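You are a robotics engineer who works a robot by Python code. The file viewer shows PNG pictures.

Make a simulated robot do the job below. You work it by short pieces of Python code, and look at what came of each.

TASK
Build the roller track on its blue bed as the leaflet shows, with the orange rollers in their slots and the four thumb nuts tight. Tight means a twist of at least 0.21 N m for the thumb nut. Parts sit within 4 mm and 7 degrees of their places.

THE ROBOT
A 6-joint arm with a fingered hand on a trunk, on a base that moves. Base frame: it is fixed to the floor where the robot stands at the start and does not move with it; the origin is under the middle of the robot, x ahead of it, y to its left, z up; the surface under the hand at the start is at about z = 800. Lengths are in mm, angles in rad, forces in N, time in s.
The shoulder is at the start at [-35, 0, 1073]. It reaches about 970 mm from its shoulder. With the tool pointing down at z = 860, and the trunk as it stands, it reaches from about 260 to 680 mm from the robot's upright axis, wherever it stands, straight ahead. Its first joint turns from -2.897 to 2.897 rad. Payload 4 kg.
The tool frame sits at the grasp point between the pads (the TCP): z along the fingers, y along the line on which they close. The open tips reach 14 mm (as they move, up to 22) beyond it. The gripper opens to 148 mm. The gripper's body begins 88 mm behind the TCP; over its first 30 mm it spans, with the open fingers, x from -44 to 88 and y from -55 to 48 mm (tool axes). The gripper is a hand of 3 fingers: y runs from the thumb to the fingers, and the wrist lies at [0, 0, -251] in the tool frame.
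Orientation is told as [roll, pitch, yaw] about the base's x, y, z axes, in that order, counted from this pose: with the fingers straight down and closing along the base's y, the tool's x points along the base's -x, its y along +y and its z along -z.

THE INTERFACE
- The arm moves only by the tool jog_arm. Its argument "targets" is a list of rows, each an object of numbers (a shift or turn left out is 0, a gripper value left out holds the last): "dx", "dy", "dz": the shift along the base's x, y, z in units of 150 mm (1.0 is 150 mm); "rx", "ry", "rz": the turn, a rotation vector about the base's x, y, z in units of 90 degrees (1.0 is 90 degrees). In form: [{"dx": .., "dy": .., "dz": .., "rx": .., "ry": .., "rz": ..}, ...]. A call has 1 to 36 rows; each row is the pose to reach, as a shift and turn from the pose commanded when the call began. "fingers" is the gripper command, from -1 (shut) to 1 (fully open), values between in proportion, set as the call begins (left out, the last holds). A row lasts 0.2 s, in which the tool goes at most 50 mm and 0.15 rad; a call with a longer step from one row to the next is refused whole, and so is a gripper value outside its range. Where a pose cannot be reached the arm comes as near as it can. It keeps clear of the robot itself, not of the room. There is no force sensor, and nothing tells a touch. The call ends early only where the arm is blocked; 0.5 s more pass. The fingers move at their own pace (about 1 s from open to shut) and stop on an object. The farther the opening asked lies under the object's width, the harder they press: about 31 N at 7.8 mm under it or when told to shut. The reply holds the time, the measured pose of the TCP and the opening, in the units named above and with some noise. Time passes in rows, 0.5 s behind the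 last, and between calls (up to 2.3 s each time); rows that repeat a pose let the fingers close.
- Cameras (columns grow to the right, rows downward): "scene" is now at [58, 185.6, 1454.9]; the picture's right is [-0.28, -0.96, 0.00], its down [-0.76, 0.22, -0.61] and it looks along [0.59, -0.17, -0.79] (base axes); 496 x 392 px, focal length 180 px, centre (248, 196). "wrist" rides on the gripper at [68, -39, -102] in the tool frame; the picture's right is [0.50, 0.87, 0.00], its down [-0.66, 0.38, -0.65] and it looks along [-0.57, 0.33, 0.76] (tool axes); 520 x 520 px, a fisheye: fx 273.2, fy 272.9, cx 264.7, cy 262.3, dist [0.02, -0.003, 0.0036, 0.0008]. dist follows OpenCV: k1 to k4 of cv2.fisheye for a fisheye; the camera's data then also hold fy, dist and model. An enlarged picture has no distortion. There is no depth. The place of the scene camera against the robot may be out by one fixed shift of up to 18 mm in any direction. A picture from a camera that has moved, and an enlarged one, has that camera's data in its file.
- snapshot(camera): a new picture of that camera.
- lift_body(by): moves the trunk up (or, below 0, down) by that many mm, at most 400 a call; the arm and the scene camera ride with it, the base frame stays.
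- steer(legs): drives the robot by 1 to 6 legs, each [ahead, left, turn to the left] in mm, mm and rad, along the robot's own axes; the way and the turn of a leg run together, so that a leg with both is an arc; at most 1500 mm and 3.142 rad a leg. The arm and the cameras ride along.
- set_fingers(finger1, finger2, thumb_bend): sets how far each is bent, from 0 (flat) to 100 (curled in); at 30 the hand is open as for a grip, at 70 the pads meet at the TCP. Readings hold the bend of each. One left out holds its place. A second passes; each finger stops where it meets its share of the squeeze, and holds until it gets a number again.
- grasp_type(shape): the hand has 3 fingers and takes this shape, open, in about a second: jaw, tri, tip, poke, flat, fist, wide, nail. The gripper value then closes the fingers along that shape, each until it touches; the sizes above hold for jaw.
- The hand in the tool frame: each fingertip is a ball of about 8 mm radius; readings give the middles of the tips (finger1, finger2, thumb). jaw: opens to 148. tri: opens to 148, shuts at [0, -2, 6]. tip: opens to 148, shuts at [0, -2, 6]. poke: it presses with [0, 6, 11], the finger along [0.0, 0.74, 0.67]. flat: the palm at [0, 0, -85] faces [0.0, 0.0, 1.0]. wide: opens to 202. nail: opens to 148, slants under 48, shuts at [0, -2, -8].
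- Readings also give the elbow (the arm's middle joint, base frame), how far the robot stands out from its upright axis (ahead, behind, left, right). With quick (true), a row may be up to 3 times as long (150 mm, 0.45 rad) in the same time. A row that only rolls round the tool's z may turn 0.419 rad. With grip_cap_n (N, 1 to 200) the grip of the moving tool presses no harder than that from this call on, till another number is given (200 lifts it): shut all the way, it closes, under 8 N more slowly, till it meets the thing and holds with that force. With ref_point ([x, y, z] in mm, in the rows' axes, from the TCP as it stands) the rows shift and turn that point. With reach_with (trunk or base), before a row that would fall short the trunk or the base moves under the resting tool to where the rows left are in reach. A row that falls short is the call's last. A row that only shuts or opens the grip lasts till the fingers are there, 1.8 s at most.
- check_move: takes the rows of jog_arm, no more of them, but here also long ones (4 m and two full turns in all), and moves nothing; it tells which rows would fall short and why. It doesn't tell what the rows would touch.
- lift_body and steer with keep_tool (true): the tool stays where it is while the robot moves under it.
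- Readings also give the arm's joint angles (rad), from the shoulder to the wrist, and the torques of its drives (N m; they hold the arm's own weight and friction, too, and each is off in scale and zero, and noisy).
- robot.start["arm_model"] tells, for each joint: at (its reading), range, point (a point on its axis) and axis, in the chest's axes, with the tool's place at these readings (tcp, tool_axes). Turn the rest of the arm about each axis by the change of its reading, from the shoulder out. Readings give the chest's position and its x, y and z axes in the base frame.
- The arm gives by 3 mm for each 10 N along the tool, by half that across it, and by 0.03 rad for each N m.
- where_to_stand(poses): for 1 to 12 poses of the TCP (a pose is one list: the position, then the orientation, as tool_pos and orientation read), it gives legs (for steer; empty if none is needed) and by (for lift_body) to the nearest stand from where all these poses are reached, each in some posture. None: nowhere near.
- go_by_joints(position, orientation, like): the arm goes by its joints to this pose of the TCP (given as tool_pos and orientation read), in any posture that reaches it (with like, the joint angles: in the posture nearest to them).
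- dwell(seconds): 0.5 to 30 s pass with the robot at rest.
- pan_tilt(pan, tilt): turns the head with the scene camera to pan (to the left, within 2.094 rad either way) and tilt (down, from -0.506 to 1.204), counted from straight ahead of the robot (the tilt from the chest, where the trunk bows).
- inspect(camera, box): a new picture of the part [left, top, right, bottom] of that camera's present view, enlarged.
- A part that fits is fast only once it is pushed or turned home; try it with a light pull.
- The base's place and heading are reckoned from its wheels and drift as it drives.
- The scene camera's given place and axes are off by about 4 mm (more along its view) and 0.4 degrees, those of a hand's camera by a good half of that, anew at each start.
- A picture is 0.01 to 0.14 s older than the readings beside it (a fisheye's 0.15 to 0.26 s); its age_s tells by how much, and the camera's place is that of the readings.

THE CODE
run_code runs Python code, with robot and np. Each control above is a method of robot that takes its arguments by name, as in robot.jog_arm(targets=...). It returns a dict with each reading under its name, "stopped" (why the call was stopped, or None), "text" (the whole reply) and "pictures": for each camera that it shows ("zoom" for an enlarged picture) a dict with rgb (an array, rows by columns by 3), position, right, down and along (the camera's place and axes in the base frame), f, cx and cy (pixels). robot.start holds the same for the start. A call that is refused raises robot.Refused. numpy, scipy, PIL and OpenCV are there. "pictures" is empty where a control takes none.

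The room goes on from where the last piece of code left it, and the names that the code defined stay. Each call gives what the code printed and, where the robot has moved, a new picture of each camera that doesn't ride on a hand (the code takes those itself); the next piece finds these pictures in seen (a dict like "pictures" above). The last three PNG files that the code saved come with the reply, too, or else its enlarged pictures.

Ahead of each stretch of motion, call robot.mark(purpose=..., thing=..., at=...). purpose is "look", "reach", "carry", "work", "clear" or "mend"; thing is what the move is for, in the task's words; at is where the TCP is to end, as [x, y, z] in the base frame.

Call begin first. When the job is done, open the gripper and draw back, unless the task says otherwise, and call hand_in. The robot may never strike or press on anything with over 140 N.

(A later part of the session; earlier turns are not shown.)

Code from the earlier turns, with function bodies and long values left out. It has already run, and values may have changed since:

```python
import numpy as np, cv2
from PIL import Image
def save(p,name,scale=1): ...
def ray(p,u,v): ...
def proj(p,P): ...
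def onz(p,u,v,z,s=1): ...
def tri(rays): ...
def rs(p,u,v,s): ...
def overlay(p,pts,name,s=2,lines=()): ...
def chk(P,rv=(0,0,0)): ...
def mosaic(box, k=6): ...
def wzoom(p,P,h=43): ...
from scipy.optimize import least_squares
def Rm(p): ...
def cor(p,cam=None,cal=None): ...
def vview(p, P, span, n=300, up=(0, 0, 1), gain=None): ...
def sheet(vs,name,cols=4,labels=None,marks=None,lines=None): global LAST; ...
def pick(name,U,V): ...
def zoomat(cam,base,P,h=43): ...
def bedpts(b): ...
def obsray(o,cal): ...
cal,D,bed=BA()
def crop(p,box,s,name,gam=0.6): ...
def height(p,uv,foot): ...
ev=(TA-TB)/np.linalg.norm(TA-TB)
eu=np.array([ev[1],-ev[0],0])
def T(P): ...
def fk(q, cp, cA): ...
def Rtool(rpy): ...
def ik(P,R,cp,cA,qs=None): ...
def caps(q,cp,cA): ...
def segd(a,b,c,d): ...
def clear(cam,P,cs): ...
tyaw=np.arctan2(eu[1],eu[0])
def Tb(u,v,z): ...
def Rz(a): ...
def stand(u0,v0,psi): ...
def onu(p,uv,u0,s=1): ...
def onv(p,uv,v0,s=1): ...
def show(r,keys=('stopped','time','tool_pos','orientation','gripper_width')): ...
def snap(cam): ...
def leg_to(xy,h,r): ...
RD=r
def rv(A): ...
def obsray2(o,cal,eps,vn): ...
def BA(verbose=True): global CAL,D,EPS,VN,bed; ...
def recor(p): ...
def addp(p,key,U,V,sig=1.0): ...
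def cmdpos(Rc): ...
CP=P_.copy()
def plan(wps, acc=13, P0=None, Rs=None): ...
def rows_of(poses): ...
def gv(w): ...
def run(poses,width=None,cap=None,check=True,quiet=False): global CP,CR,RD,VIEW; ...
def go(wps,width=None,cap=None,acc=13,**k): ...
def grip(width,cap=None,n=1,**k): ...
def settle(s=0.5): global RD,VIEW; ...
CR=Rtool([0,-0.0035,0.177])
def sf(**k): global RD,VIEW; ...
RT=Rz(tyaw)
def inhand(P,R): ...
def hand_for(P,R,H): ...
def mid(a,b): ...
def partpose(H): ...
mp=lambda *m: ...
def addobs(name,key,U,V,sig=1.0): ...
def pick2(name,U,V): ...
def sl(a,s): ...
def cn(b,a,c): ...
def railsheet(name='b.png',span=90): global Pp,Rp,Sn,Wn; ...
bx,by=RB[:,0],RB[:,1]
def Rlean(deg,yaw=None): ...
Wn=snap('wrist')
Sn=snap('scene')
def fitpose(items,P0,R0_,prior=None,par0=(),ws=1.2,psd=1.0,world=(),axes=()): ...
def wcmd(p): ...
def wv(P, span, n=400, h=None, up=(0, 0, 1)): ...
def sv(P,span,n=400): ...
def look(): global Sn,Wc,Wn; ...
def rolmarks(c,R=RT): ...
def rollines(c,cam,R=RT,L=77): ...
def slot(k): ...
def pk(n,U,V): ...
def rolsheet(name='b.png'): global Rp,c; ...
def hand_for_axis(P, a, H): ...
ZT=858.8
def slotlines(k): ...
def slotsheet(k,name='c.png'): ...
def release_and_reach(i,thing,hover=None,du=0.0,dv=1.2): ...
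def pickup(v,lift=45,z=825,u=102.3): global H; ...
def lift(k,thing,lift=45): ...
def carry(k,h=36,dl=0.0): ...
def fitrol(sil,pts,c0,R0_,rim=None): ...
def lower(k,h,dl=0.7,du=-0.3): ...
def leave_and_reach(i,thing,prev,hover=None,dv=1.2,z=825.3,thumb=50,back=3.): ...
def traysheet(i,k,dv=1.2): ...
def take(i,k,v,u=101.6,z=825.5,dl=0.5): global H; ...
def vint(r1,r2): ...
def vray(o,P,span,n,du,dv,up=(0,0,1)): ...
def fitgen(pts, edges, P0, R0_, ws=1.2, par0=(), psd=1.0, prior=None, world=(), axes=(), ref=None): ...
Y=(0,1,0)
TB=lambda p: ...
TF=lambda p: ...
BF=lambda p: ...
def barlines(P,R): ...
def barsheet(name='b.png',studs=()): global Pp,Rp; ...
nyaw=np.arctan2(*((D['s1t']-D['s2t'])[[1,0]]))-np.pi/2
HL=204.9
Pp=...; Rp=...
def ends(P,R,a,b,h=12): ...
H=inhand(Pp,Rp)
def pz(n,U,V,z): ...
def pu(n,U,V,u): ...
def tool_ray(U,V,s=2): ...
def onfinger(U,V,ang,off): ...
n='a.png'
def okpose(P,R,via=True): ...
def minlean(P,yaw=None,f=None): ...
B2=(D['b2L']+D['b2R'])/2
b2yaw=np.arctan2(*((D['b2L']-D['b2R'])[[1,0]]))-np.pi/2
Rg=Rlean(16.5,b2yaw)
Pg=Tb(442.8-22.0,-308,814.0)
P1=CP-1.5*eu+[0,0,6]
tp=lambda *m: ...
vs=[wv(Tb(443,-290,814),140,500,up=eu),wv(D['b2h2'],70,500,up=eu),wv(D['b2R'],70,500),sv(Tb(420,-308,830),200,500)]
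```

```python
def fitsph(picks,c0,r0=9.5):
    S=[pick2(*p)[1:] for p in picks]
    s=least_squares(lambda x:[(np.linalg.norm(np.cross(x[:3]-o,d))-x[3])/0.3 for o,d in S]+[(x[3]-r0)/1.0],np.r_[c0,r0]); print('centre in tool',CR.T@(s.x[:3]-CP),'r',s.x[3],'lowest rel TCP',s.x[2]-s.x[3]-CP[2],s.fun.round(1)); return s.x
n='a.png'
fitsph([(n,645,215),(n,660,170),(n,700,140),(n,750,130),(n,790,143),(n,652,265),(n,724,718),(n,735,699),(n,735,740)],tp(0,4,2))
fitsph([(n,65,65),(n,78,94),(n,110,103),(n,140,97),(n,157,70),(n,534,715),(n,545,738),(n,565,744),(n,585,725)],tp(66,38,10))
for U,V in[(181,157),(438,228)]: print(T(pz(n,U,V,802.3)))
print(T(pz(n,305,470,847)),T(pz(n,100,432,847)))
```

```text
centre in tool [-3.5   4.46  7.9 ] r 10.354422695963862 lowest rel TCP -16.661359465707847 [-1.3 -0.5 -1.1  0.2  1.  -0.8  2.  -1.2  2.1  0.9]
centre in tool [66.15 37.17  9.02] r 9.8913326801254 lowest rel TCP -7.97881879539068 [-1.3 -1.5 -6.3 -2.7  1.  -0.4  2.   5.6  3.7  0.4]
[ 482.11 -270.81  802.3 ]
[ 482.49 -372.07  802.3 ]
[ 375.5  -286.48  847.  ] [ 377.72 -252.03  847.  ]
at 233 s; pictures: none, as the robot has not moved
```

```python
Rg=Rlean(16.0,b2yaw); Pg=Tb(420.6,-307.5,813.0)
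r=go([(Pg+[0,0,14],Rg,12,5),(Pg,None,6)],cap=26,acc=8); print(r['fingertips'],r['bend'])
sf(finger1=48,finger2=48,thumb_bend=79); settle(); print(RD['fingertips'],RD['bend'])
look()
vs=[wv(Tb(443,-280,814),110,500,up=eu),wv(Tb(443,-330,814),70,500),wv(D['b2R'],70,500),sv(Tb(430,-280,820),130,500)]
sheet(vs,'a.png',cols=2,marks=[[Tb(443,-290,814.3)],[D['b2h2']],[D['b2R']],[D['b2h2']]],lines=[barlines(B2,Rz(b2yaw))[:3] if i in(0,3) else [L[:15] for L in barlines(B2,Rz(b2yaw))] for i in range(4)])
Image.fromarray(Wn['rgb']).resize((1040,1040),Image.BICUBIC).save('w.png')
```

```text
t 234.4 rows 6 cmd [ 420.6 -307.5  813. ] err [-0.28 -0.45 -0.2 ] mrad [-6.  1.  0.] w 58.5 tq [1.81, -29.77, -0.29, -6.07, 0.03, 0.05, 0.05]
[[65.3, 38.1, 6.3], [-65.2, 37.9, 5.5], [-0.9, 5.6, -2.1]] [34.0, 34.0, 77.0]
t 235.4 None [[59.6, 35.2, 7.6], [-63.8, 35.2, 7.0], [0.2, 5.9, -0.7]] [37.0, 35.0, 77.0] 52.5
settled err [0.54 0.1  1.5 ] mrad [-1. -2. -3.] w 52.5 tq [1.4, -28.63, -0.18, -5.54, -0.03, -0.07, -0.17]
[[59.6, 35.2, 7.6], [-63.8, 35.2, 7.0], [0.2, 5.9, -0.7]] [37.0, 35.0, 77.0]
at 236 s; pictures: scene, a.png, w.png
```

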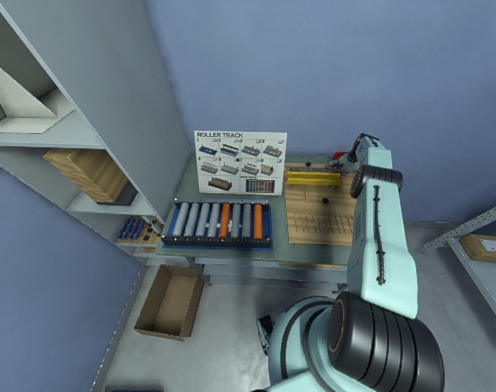

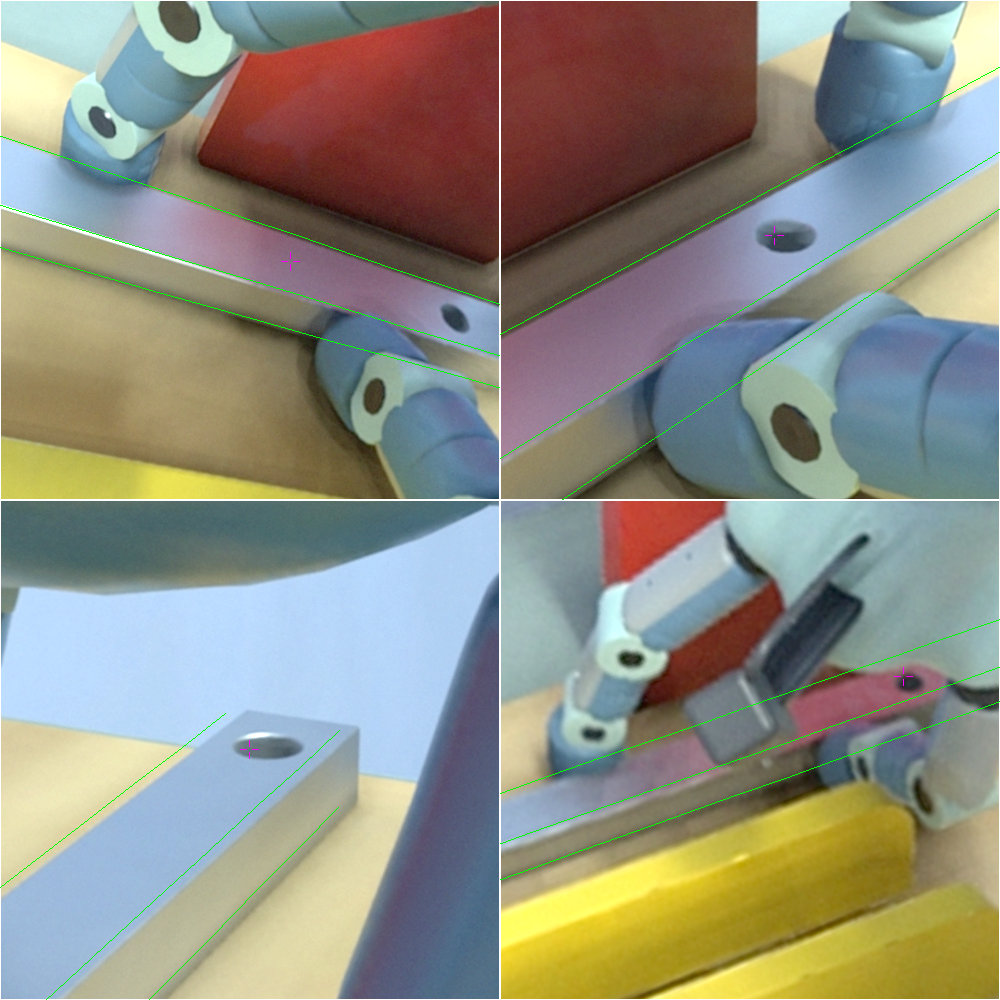

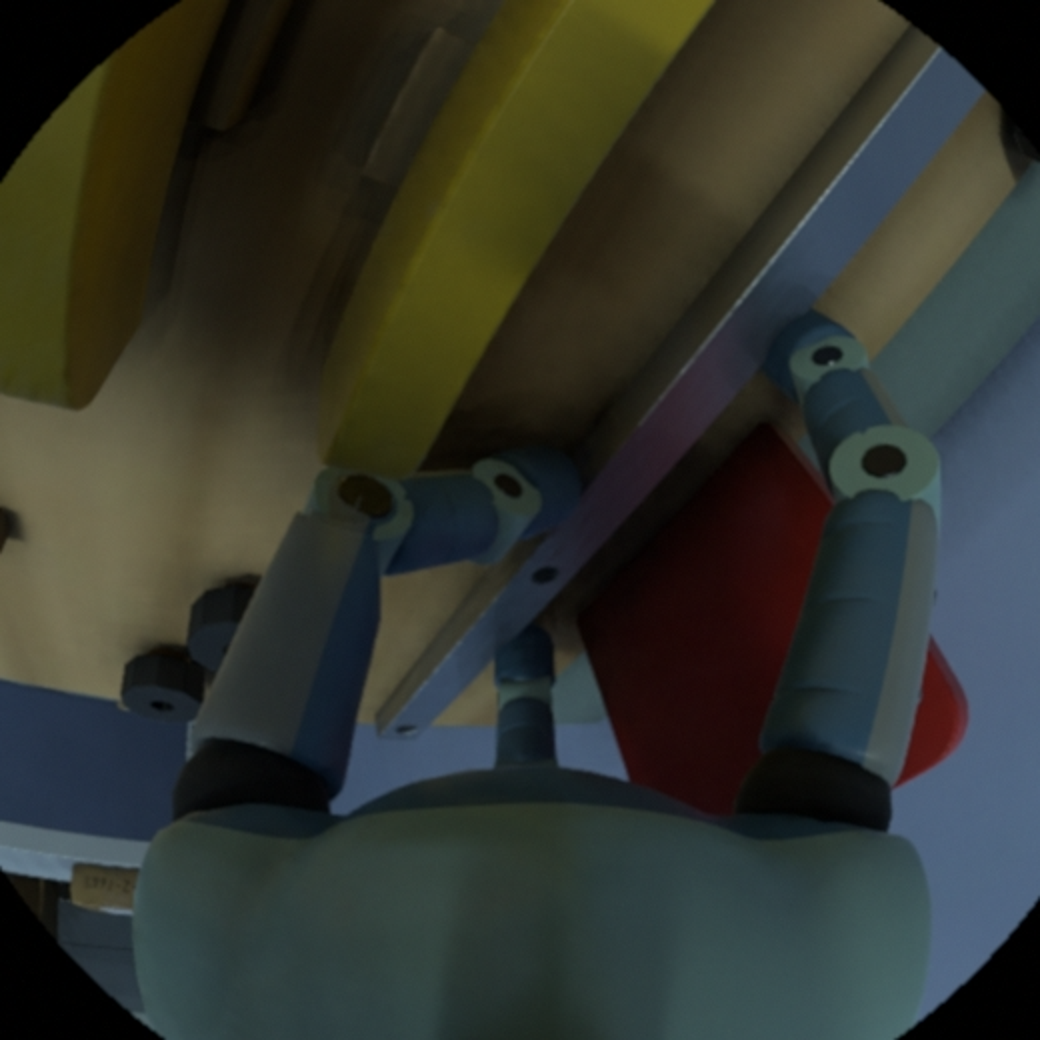

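```python
H=inhand(B2-1.0*eu,Rz(b2yaw))
NEAR=mid(1,2).copy()
robot.mark(purpose='carry',thing='steel bar',at=hand_for(np.r_[NEAR[:2],871],Rz(bed[2]),H)[0].round().tolist())
r=go([(CP+[0,0,5],None,2,1),(CP+[0,0,14]-2*eu,None,4)],acc=3); settle(); print(RD['fingertips'],RD['bend'])
def barsheet2(name='b.png',studs=()):
    global Pp,Rp
    look(); Pp,Rp=partpose(H); mp=lambda *m: Pp+Rp@np.array(m,float)
    vs=[wv(mp(0,10,-4),80,400,up=eu),wv(mp(0,-94,-4),70,400),wv(mp(0,-205,-12),70,400,up=(0,0,1)),sv(mp(0,-40,0),150),sv(mp(0,205,-12),70),sv(mp(0,-205,-12),70)]
    mk=[mp(0,y,0) for y in(205,94,-94,-205)]+[D['s%dt'%i] for i in studs]
    fr=lambda v,L:[m for m in L if (m-v['position'])@v['along']>20]
    sheet(vs,name,cols=3,marks=[fr(v,mk) for v in vs],lines=[[fr(v,L) for L in barlines(Pp,Rp)] for v in vs])
barsheet2()
```

```text
t 237.4 rows 6 cmd [ 418.6 -307.5  827. ] err [ 1.06 -0.16  0.2 ] mrad [-4.  3.  0.] w 53.3 tq [2.23, -31.79, -0.64, -7.74, 0.1, -0.11, 0.01]
settled err [ 0.96 -0.17  0.1 ] mrad [-4.  3.  0.] w 53.3 tq [2.03, -32.61, -0.41, -7.52, 0.22, -0.21, -0.06]
[[60.7, 33.4, 8.3], [-63.8, 35.2, 7.0], [-0.2, 5.3, -1.5]] [36.0, 35.0, 78.0]
at 238 s; pictures: scene, b.png
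```

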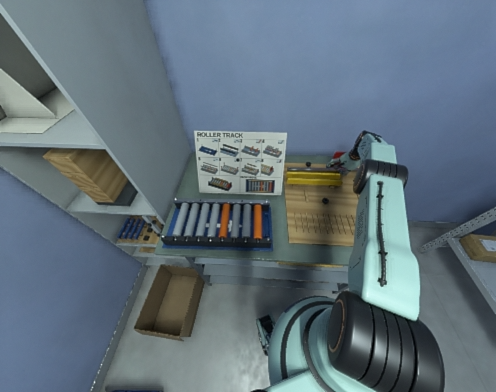

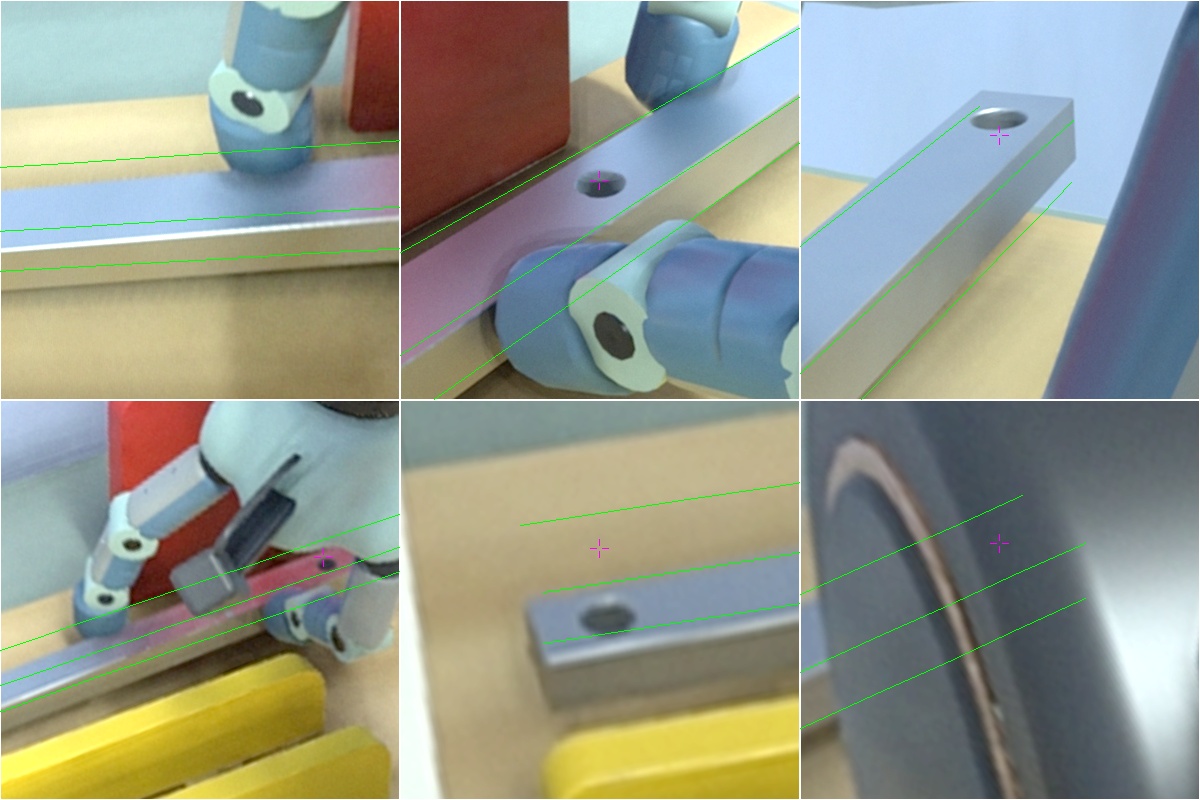

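```python
vs=[wv(Tb(355,-400,815),110,500,up=eu),wv(Tb(385,-240,810),110,500,up=eu)]
sheet(vs,'a.png',cols=2,marks=[[Tb(363.1,-380.2,821.3),Tb(338.8,-426.6,821.3)],[Tb(390,-240,802.3),Tb(400,-240,802.3)]])
```

```text
at 238 s; pictures: a.png
```

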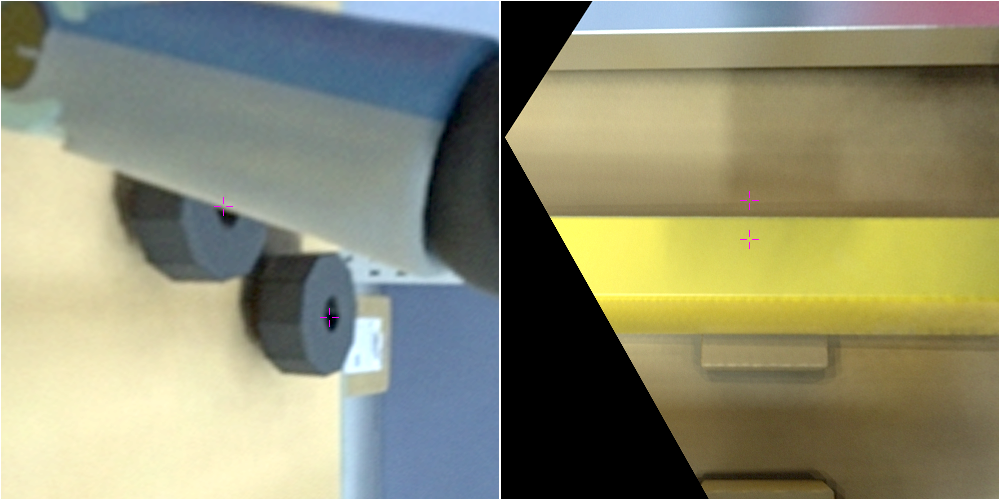

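```python
robot.mark(purpose='mend',thing='steel bar',at=Tb(383.6,-345,814).round().tolist())
r=go([(Tb(412,-316,821),None,6,6),(Tb(385,-343.5,819.5),None,11,3),(Tb(383.6,-345,813.8),None,4)],acc=5); print(RD['fingertips'],RD['bend'])
sf(finger1=33,finger2=33,thumb_bend=75)
look()
B2n=B2+(-37.5*eu-37.5*ev); H=inhand(B2n,Rz(b2yaw)); barsheet2()
```

```text
t 240.2 rows 9 cmd [ 383.6 -345.   813.8] err [-1.15 -0.25  1.3 ] mrad [-1.  0.  2.] w 54.0 tq [1.79, -30.42, -0.19, -7.05, 0.22, -0.09, -0.05]
[[62.5, 35.4, 8.2], [-62.5, 34.2, 6.4], [0.2, 5.9, -1.1]] [36.0, 36.0, 76.0]
t 241.5 None [[60.6, 39.5, 6.6], [-60.4, 43.4, 5.1], [-0.1, 5.1, -0.5]] [35.0, 34.0, 77.0] 55.9
at 241 s; pictures: scene, b.png
```

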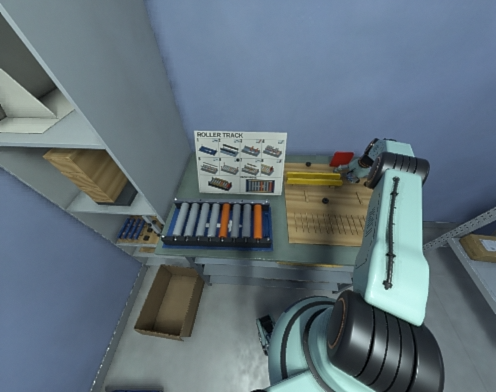

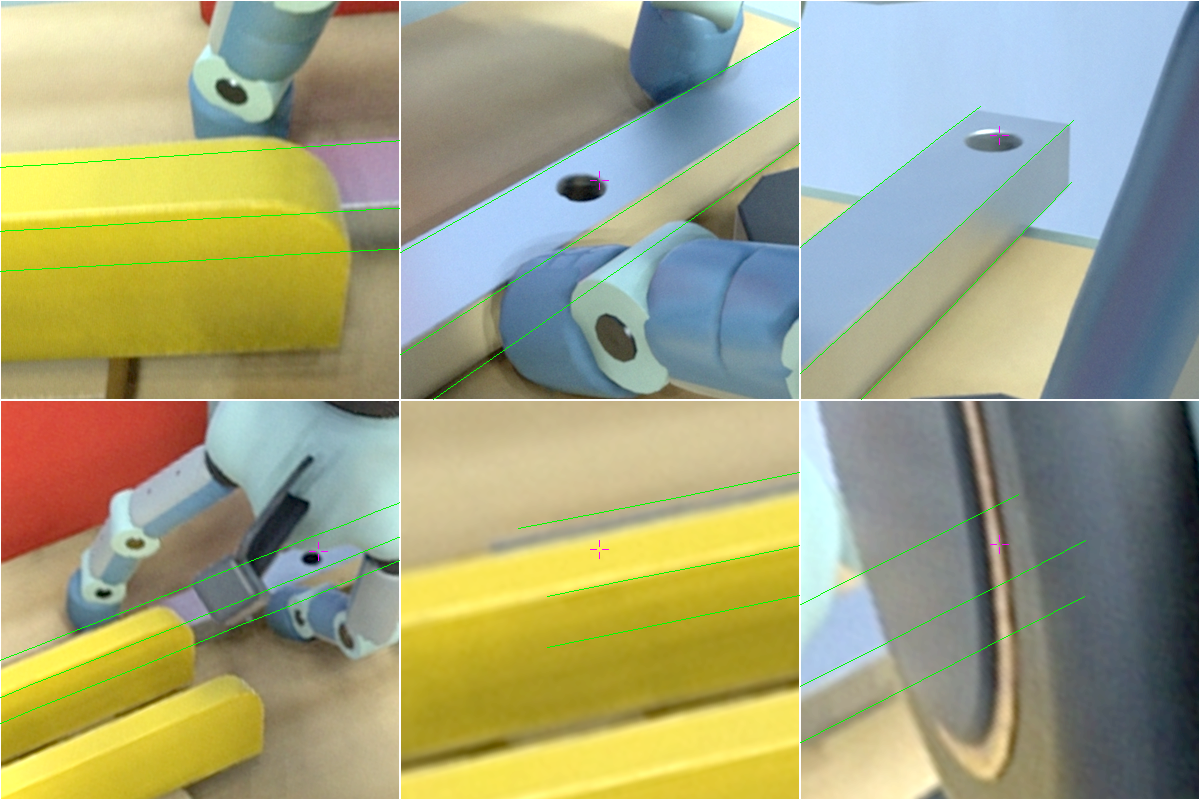

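```python
n='b.png'
Pq,Rq=fitgen([(n,581,187,(0,-94,0)),(n,993,140,(0,-HL,0)),(n,311,557,(0,-94,0)),(n,490,544,(8.9,217,0))],
 [(n,410,249,TB,Y),(n,790,32,TB,Y),(n,410,349,TF,Y),(n,790,107,TF,Y),(n,790,152,BF,Y),(n,810,237,TB,Y),(n,810,364,TF,Y),(n,870,388,BF,Y),(n,780,486,TB,Y)],
 Pp,Rp,par0=[17.8,11.8],psd=0.3,ref=RT,prior=lambda P,R:[(P[2]-814.3)/0.2,R[2,0]/0.002,R[2,1]/0.001])
```

```text
pose [ 403.87 -272.8   814.44] turn mrad [-1.  0. -4.] wrist shift [-0.38 -0.05 -0.98] [0.3 0.8 0.5] par [17.87 11.83] sd [0.31 0.31 0.21] [1. 2. 2.]
res [0.6, 0.0, 0.7, 0.5, 0.3, 0.1, 0.0, 0.5, 0.3, 0.1, 0.0, 0.2, 0.1]
at 241 s; pictures: none, as the robot has not moved
```

```python
B2=Pq.copy(); B2[2]=814.3; b2yaw=tyaw-0.004
Pg=Tb(387.0,-307,817.5)
for a in(7,7.5,8,8.5,9,9.5,10):
    t=robot.check_move(targets=rows_of([(Pg+[0,0,16],Rlean(a,b2yaw)),(Pg,Rlean(a,b2yaw))]))['text']; print(a,t[:60])
    if t.startswith('every'): break
Rg=Rlean(a+0.3,b2yaw)
robot.mark(purpose='reach',thing='steel bar',at=Pg.round().tolist())
r=go([(CP+[0,0,16]-1*eu,None,8,8),(Pg+[0,0,17],Rg,16)],acc=9); print(r['fingertips'],r['bend'])
sf(finger1=39,finger2=39,thumb_bend=74)
r=go([(Pg,None,6)],cap=28,acc=6); print(r['fingertips'],r['bend'])
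H=inhand(B2,Rz(b2yaw)); barsheet2()
```

```text
7 every row is in reach
fingertips at the last pose, as now be
t 243.3 rows 7 cmd [ 387.  -307.   834.5] err [-1.52 -0.71  1.  ] mrad [ 1. -2.  2.] w 59.8 tq [2.46, -30.86, -0.35, -6.66, 0.09, -0.03, -0.06]
[[65.9, 38.0, 6.1], [-66.7, 37.9, 6.2], [-0.2, 4.0, -0.9]] [33.0, 33.0, 78.0]
t 244.2 None [[56.5, 32.8, 6.0], [-56.7, 32.9, 6.8], [0.1, -1.4, 2.2]] [39.0, 39.0, 74.0] 50.6
t 245.5 rows 4 cmd [ 387.  -307.   817.5] err [-0.26 -0.39  0.8 ] mrad [ 1. -2.  2.] w 51.2 tq [1.13, -29.43, -0.06, -5.5, 0.19, 0.1, -0.04]
[[56.5, 32.8, 6.0], [-57.1, 32.5, 5.0], [-0.1, 0.2, 0.5]] [39.0, 39.0, 75.0]
at 245 s; pictures: scene, b.png
```

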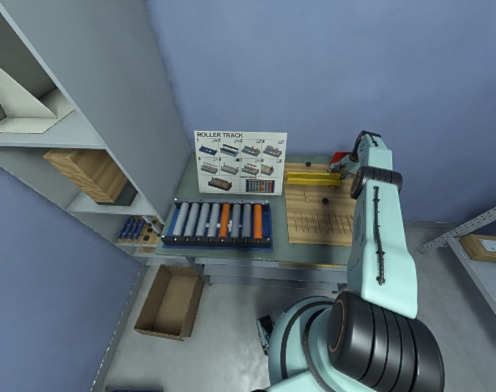

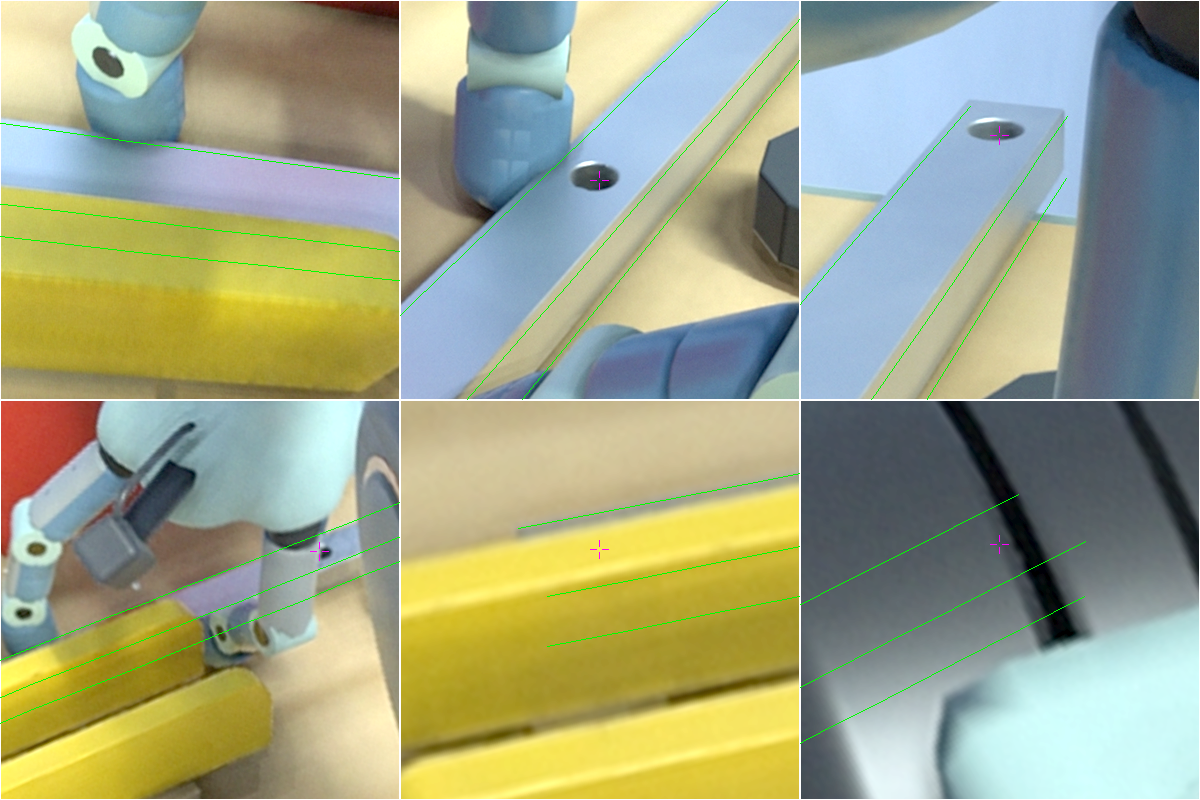

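```python
sf(finger1=47,finger2=47,thumb_bend=83); print(RD['joint torques'],T(np.array(RD['tool_pos'])))
robot.mark(purpose='carry',thing='steel bar',at=hand_for(np.r_[NEAR[:2],871],Rz(bed[2]),H)[0].round().tolist())
r=go([(CP+[0,0,5],None,2.5,1),(CP+[0,0,20],None,6)],acc=4); settle(); print(RD['fingertips'],RD['bend'])
barsheet2()
```

```text
t 246.5 None [[45.4, 31.7, 5.8], [-46.0, 30.8, 5.2], [0.1, 4.2, -1.5]] [44.0, 45.0, 75.0] 39.7
[1.31, -28.52, 0.22, -5.01, 0.03, 0.28, 0.04] [ 387.76 -307.42  818.  ]
t 248.1 rows 6 cmd [ 387.  -307.   837.5] err [-0.67 -0.97 -0.1 ] mrad [1. 3. 2.] w 40.4 tq [2.06, -32.42, -0.22, -7.93, 0.16, -0.03, 0.06]
settled err [-0.68 -0.87 -0.1 ] mrad [1. 3. 2.] w 40.4 tq [1.74, -32.47, -0.21, -7.59, 0.16, -0.04, -0.06]
[[45.9, 31.0, 6.7], [-46.0, 30.7, 5.5], [0.1, 2.8, -2.1]] [44.0, 45.0, 75.0]
at 249 s; pictures: scene, b.png
```

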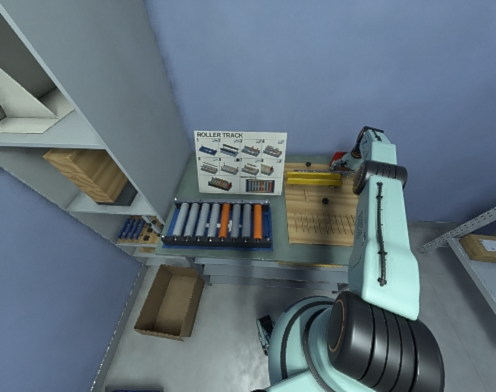

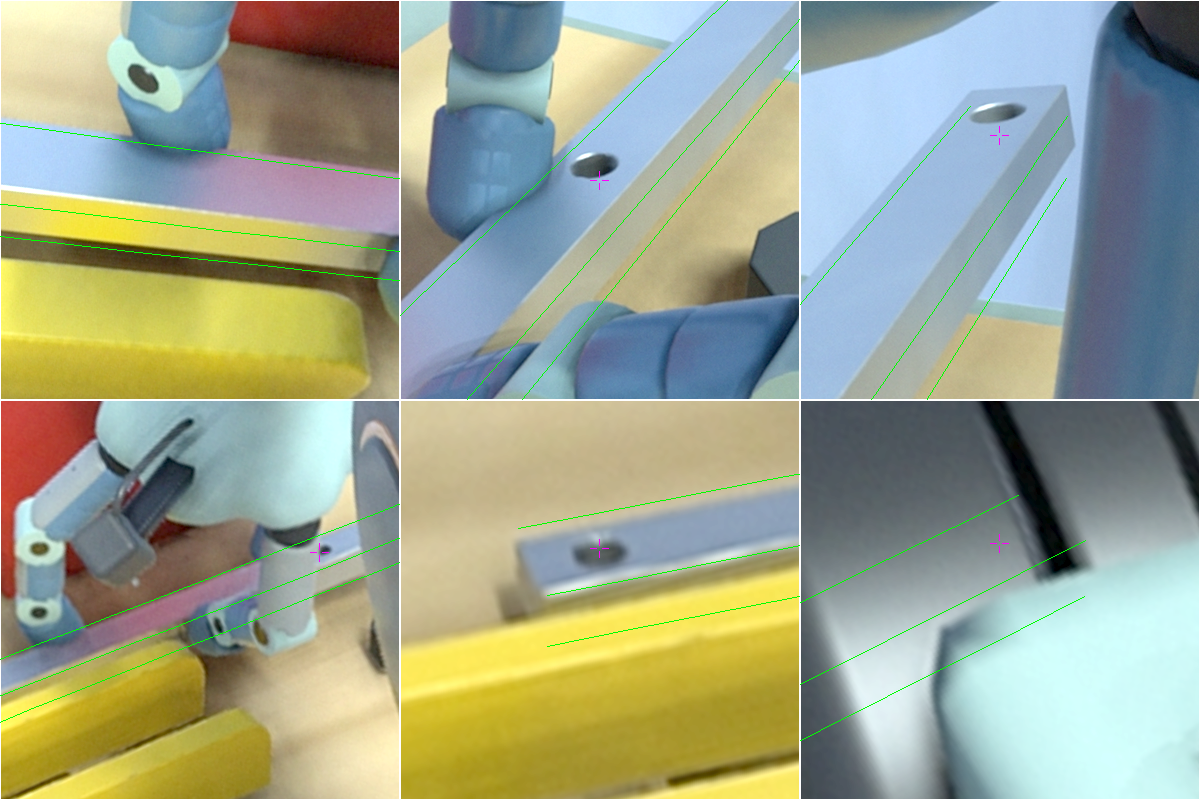

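```python
n='b.png'
Pq,Rq=fitgen([(n,594,165,(0,-94,0)),(n,997,112,(0,-HL,0)),(n,323,550,(0,-94,0)),(n,600,551,(0,HL,0)),(n,973,90,(8.9,-217,0)),(n,1066,85,(-8.9,-217,0)),(n,1075,145,(-8.9,-217,-11.8)),(n,514,542,(8.9,217,0))],
 [(n,5,119,TB,Y),(n,395,171,TB,Y),(n,5,186,TF,Y),(n,370,233,TF,Y),(n,5,232,BF,Y),(n,370,272,BF,Y),(n,810,274,TB,Y),(n,845,388,TF,Y),(n,915,388,BF,Y),(n,780,486,TB,Y),(n,780,549,TF,Y)],
 Pp,Rp,par0=[17.8,11.8],psd=0.2,ref=RT)
H=inhand(Pq,Rq); print(H[0])
Pt,Rt_=hand_for(NEAR+[0,0,12+13],Rz(nyaw),H); print(T(Pt),np.degrees(np.arccos(-Rt_[2,2])))
P1,R1=hand_for(Pq+[0,0,50]-3*eu,Rz(b2yaw),H)
r=go([(P1,R1,14,20),(Tb(340,-305,925),None,30,35),(Tb(130,-220,928),None,42,110),(np.r_[Pt[:2],928],Rt_,42,18),(Pt,None,12)],acc=7); settle(); print(RD['fingertips'],RD['bend'])
barsheet2(studs=(1,2))
```

```text
pose [ 401.03 -271.95  837.14] turn mrad [-10. 165. -11.] wrist shift [-3.31  0.27 -0.07] [-0.3  0.9 -2.1] par [17.84 11.8 ] sd [1.25 0.89 1.28] [ 4. 12.  4.]
res [0.1, 0.2, 0.2, 0.5, 0.5, 0.2, 0.3, 0.7, 0.2, 0.2, 0.4, 0.2, 0.2, 0.2, 0.1, 0.1, 0.6, 0.3, 0.5]
[35.1  13.73  2.12]
[-40.17 261.33 907.22] 16.780049008024708
Traceback (most recent call last):
  File "code120", line 8, in <module>
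    r=go([(P1,R1,14,20),(Tb(340,-305,925),None,30,35),(Tb(130,-220,928),None,42,110),(np.r_[Pt[:2],928],Rt_,42,18),(Pt,None,12)],acc=7); settle(); print(RD['fingertips'],RD['bend'])
  File "code27", line 59, in go
    def go(wps,width=None,cap=None,acc=13,**k): return run(plan(wps,acc),width,cap,**k)
                                                       ~~~^^^^^^^^^^^^^^^^^^^^^^^^^^^^^
  File "code27", line 51, in run
    if not t.startswith('every row'): raise RuntimeError(t)
                                      ^^^^^^^^^^^^^^^^^^^^^
RuntimeError: would fall short: row 19, 20 (row 19: the arm can't take that pose from this posture; short by 28.0 mm and 0.0 rad; another posture of the arm reaches the last pose; with reach_with the robot looks for a place from which the rows are in reach)
fingertips at the last pose, as now bent (base frame): [[445.0, 316.0, 911.0], [433.0, 224.0, 910.0], [410.0, 274.0, 910.0]]
at 249 s; pictures: scene
```

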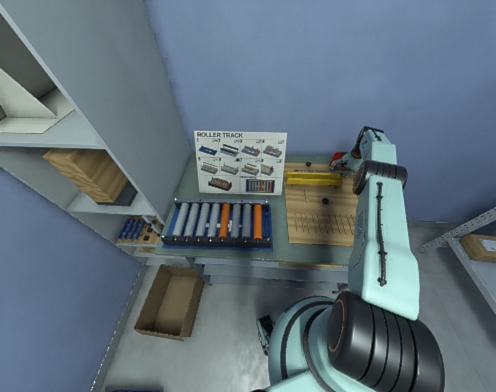

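```python
Pq=Pq+[2.3,0,0]; H=inhand(Pq,Rq); Pt,Rt_=hand_for(NEAR+[0,0,12+13],Rz(nyaw),H); P1,R1=hand_for(Pq+[0,0,50]-3*eu,Rz(b2yaw),H)
r=go([(P1,R1,14,20),(Tb(340,-305,925),None,30,35),(Tb(170,-210,928),None,42,90),(Tb(110,130,928),Rt_,44,120),(np.r_[Pt[:2],928],Rt_,40,18),(Pt,None,12)],acc=7); settle(); print(RD['fingertips'],RD['bend'],RD['joint angles'])
barsheet2(studs=(1,2))
```

```text
t 254.9 rows 30 cmd [-42.39 260.86 906.84] err [-0.74  0.34 -0.04] mrad [1. 6. 3.] w 39.5 tq [-1.13, -19.21, -0.22, -3.86, -0.19, 0.12, 0.02]
settled err [-0.73  0.24  0.16] mrad [1. 6. 3.] w 39.5 tq [-1.11, -18.2, 0.15, -4.19, -0.11, 0.14, 0.02]
[[47.2, 29.8, 6.5], [-45.0, 29.8, 6.1], [0.1, 2.8, -2.1]] [44.0, 45.0, 74.0] [-0.649, 0.415, 0.0, 2.281, -1.038, 0.34, 1.937]
at 255 s; pictures: scene, b.png
```

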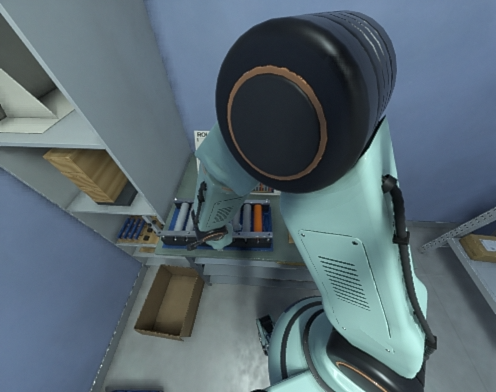

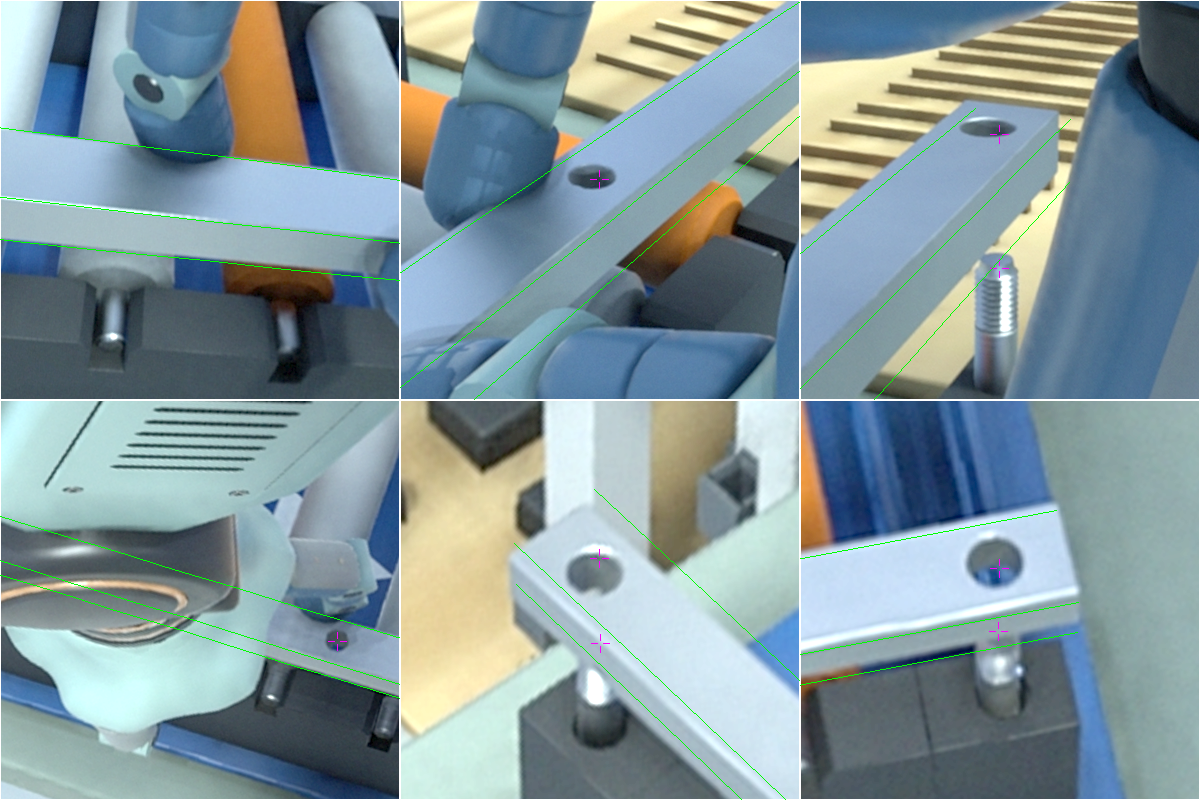

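```python
n='b.png'
Pp,Rp=fitgen([(n,591,177,(0,-94,0)),(n,988,127,(0,-HL,0)),(n,337,640,(0,-94,0)),(n,594,572,(0,HL,0)),(n,994,561,(0,-HL,0)),(n,963,100,(8.9,-217,0)),(n,1059,109,(-8.9,-217,0)),(n,1057,170,(-8.9,-217,-11.8))],
 [(n,5,128,TB,Y),(n,395,177,TB,Y),(n,5,196,TF,Y),(n,350,234,TF,Y),(n,5,239,BF,Y),(n,340,271,BF,Y),(n,810,234,TB,Y),(n,810,368,TF,Y),(n,845,392,BF,Y),(n,810,553,TB,Y),(n,810,649,TF,Y),(n,810,676,BF,Y),(n,1070,625,BF,Y),(n,1070,596,TF,Y),(n,780,682,TB,Y)],
 Pp,Rp,par0=[17.8,11.8],psd=0.2,world=[(n,995,260,D['s2t'])],axes=[(n,996,330,D['s2t']),(n,1002,700,D['s2t']),(n,600,725,D['s1t'])])
ends(Pp,Rp,'s1t','s2t')
```

```text
pose [-27.56 297.32 907.78] turn mrad [-9.  4.  6.] wrist shift [-0.73 -0.19 -1.31] [0.7 0.6 0.7] par [17.78 11.69] sd [0.18 0.17 0.29] [ 2. 12.  1.]
res [0.1, 0.2, 0.4, 0.1, 0.3, 0.2, 0.2, 0.4, 0.3, 0.1, 0.3, 0.1, 0.1, 0.2, 0.6, 0.8, 1.6, 0.2, 0.4, 0.1, 0.0, 0.1, 0.2, 0.1, 0.1, 0.7, 0.1]
s1t [-1.1   0.33  9.51]
s2t [ 1.23  0.35 13.07]
at 255 s; pictures: none, as the robot has not moved
```

```python
H=inhand(Pp,Rp)
Pt,Rt_=hand_for(NEAR+[0,0,12+1.5],Rz(nyaw),H)
r=go([(Pt,Rt_,4)],acc=4); settle(); barsheet2(studs=(1,2))
```

```text
t 256.5 rows 4 cmd [-42.7  260.51 896.66] err [ 1.06 -0.37 -1.36] mrad [-3.  1.  5.] w 39.3 tq [-1.05, -18.94, -0.18, -3.94, -0.1, 0.15, -0.03]
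settled err [ 0.96 -0.39 -1.26] mrad [-3.  1.  5.] w 39.3 tq [-1.64, -18.61, -0.6, -3.91, -0.08, 0.19, 0.02]
at 257 s; pictures: scene, b.png
```

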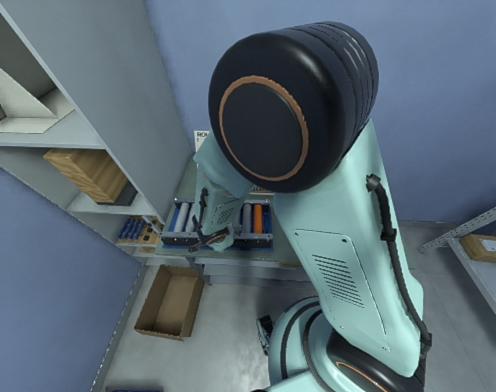

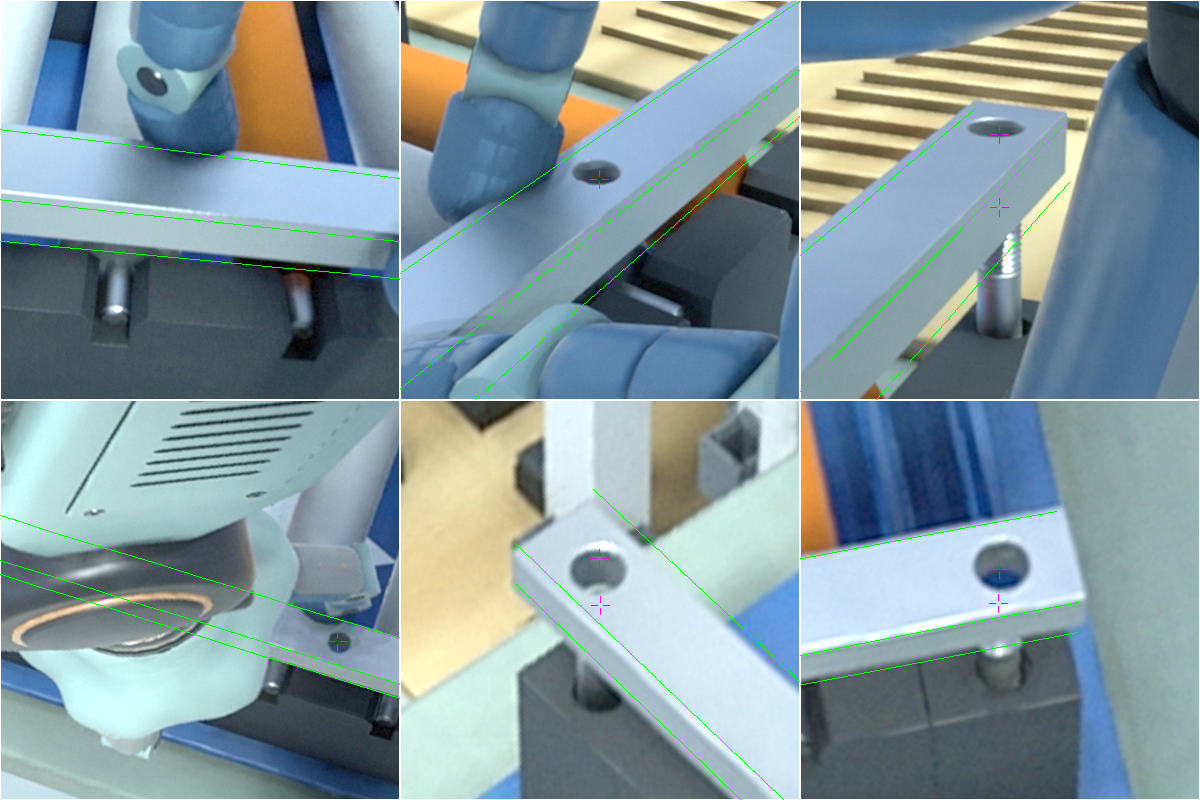

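```python
n='b.png'
Pp,Rp=fitgen([(n,596,172,(0,-94,0)),(n,996,127,(0,-HL,0)),(n,339,642,(0,-94,0)),(n,598,568,(0,HL,0)),(n,1001,565,(0,-HL,0)),(n,974,101,(8.9,-217,0)),(n,1066,111,(-8.9,-217,0)),(n,1064,173,(-8.9,-217,-11.8))],
 [(n,5,122,TB,Y),(n,395,167,TB,Y),(n,5,191,TF,Y),(n,350,227,TF,Y),(n,5,233,BF,Y),(n,340,265,BF,Y),(n,810,234,TB,Y),(n,810,372,TF,Y),(n,850,392,BF,Y),(n,810,553,TB,Y),(n,810,650,TF,Y),(n,810,678,BF,Y),(n,1075,627,BF,Y),(n,1075,598,TF,Y),(n,780,676,TB,Y)],
 Pp,Rp,par0=[17.8,11.8],psd=0.2,axes=[(n,999,290,D['s2t']),(n,1000,325,D['s2t']),(n,1000,670,D['s2t']),(n,598,695,D['s1t'])])
ends(Pp,Rp,'s1t','s2t')
```

```text
pose [-27.68 296.3  897.26] turn mrad [ -2. -10.   5.] wrist shift [-1.07 -0.46 -2.01] [-1.6  1.3  5.6] par [17.82 11.72] sd [0.2  0.17 0.38] [ 3. 11.  1.]
res [0.2, 0.1, 0.0, 0.1, 0.1, 0.4, 0.1, 0.2, 0.0, 0.7, 0.1, 0.2, 0.2, 0.1, 0.1, 0.7, 1.5, 0.2, 0.0, 0.0, 0.1, 0.0, 0.3, 0.1, 0.1, 0.3, 0.4]
s1t [-0.92 -0.6   0.35]
s2t [ 1.11 -0.59  1.18]
at 257 s; pictures: none, as the robot has not moved
```

```python
H=inhand(Pp,Rp)
Pt,Rt_=hand_for(np.r_[NEAR[:2],ZT+12+6.0],Rz(nyaw),H)
r=go([(Pt+[0,0,16],Rt_,2.5,1),(Pt,None,4.5)],acc=3); settle(); print(RD['fingertips']); barsheet2(studs=(1,2))
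```

```text
t 258.8 rows 7 cmd [-42.87 261.15 876.3 ] err [ 0.57 -0.12 -0.  ] mrad [8. 2. 4.] w 39.3 tq [-1.15, -19.02, -0.14, -3.44, -0.18, 0.21, 0.04]
settled err [ 0.57 -0.12  0.1 ] mrad [8. 2. 4.] w 39.3 tq [-1.26, -18.77, -0.39, -3.87, -0.04, 0.38, -0.17]
[[47.2, 29.8, 6.5], [-45.0, 29.8, 6.1], [0.1, 2.8, -2.1]]
at 259 s; pictures: scene, b.png
```

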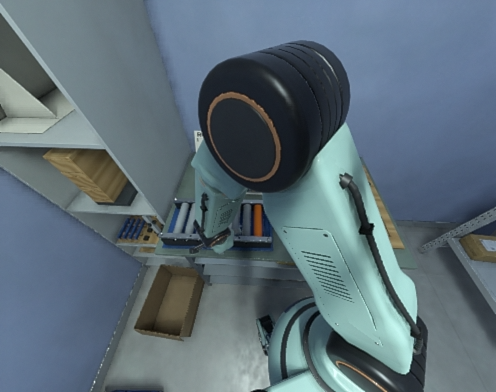

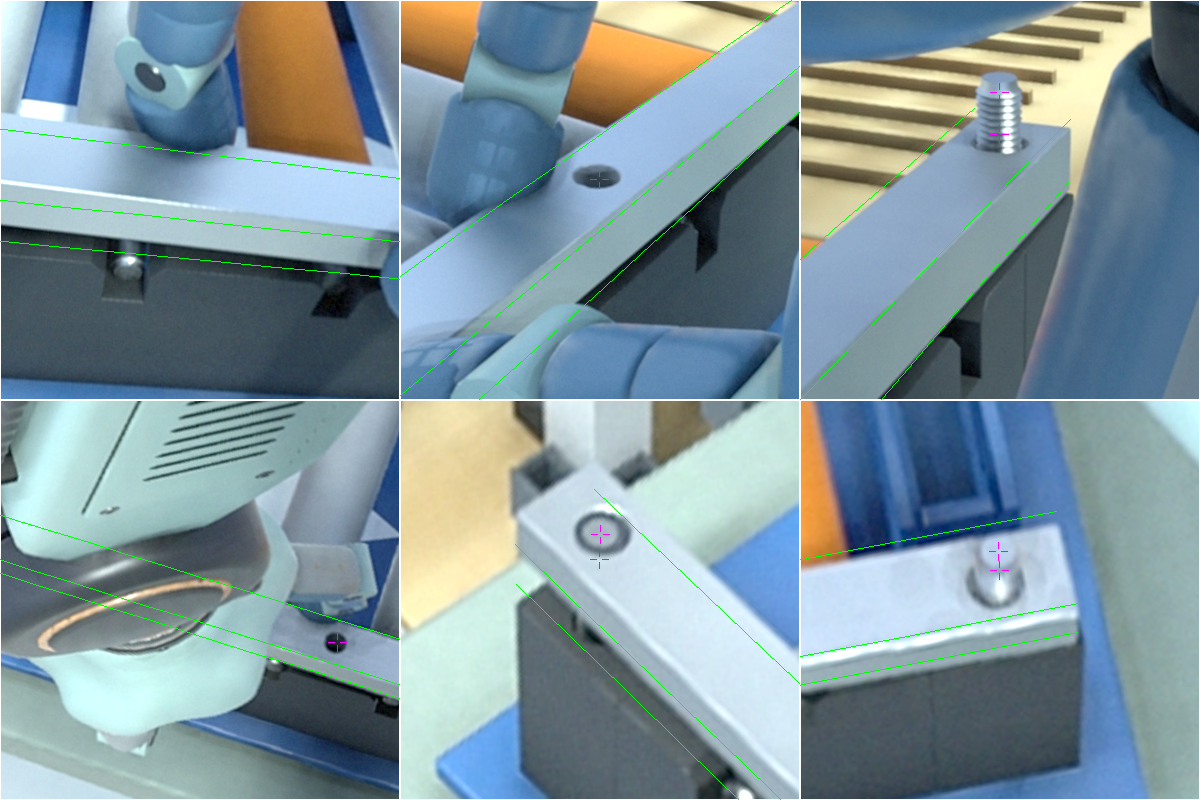

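```python
vs=[vview(zoomat('scene',Sn,D['s1t'],20),D['s1t'],24,500,up=eu),vview(zoomat('scene',Sn,D['s2t']-[0,0,11],20),D['s2t']-[0,0,11],24,500,up=eu),wv(D['s2t']-[0,0,8],30,500,h=30)]
mk=lambda P:[P,P+5*bx,P-5*bx,P+5*by,P-5*by]
sheet(vs,'a.png',cols=3,marks=[mk(D['s1t']),mk(D['s2t']-[0,0,12]),[D['s2t']]])
```

```text
at 259 s; pictures: a.png
```

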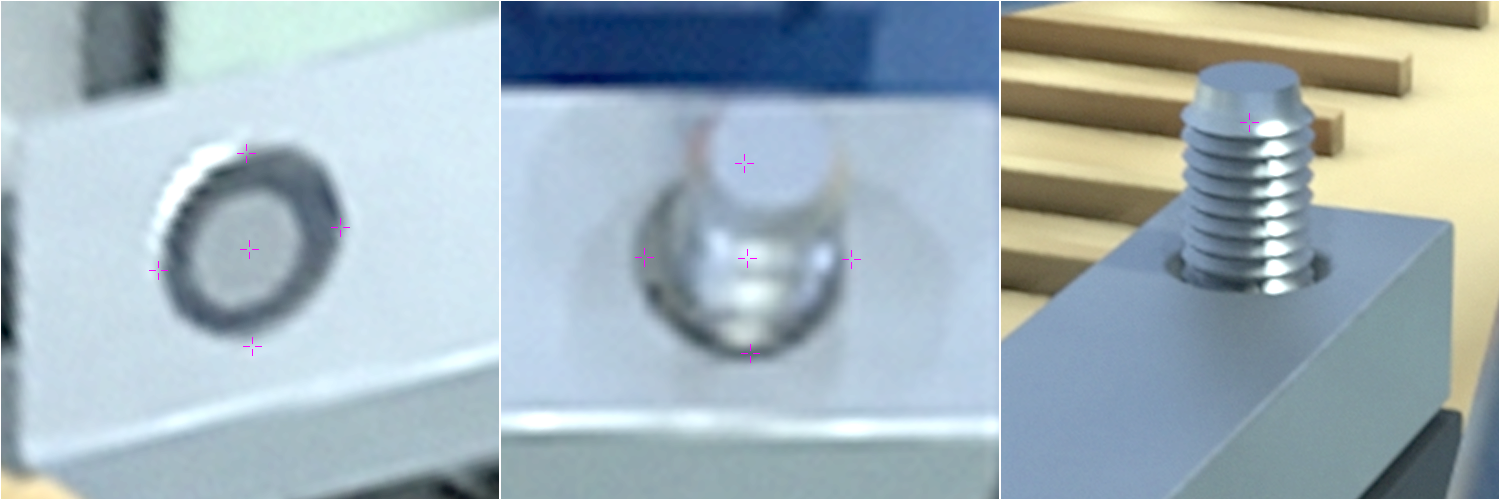

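```python
robot.mark(purpose='work',thing='steel bar',at=(CP-1.5*bx).round().tolist())
C0=CP.copy()
r=go([(C0-1.5*bx-1.0*by,Rz(0.002)@CR,0.8,0.3),(C0-1.5*bx-1.0*by-[0,0,1.0],None,1.0)],acc=2); settle(); print(RD['fingertips']); barsheet2(studs=(1,2))
```

```text
t 260.5 rows 4 cmd [-44.34 260.11 875.3 ] err [-0.32 -0.7  -0.8 ] mrad [-2.  4.  4.] w 39.7 tq [-0.52, -17.8, -0.51, -2.5, 0.14, 0.73, 0.1]
settled err [-0.32 -0.7  -0.8 ] mrad [-2.  4.  4.] w 39.7 tq [-0.2, -18.24, 0.06, -2.79, 0.11, 0.72, 0.08]
[[47.2, 29.8, 6.5], [-43.3, 29.2, 5.7], [0.1, 2.8, -2.1]]
at 261 s; pictures: scene, b.png
```

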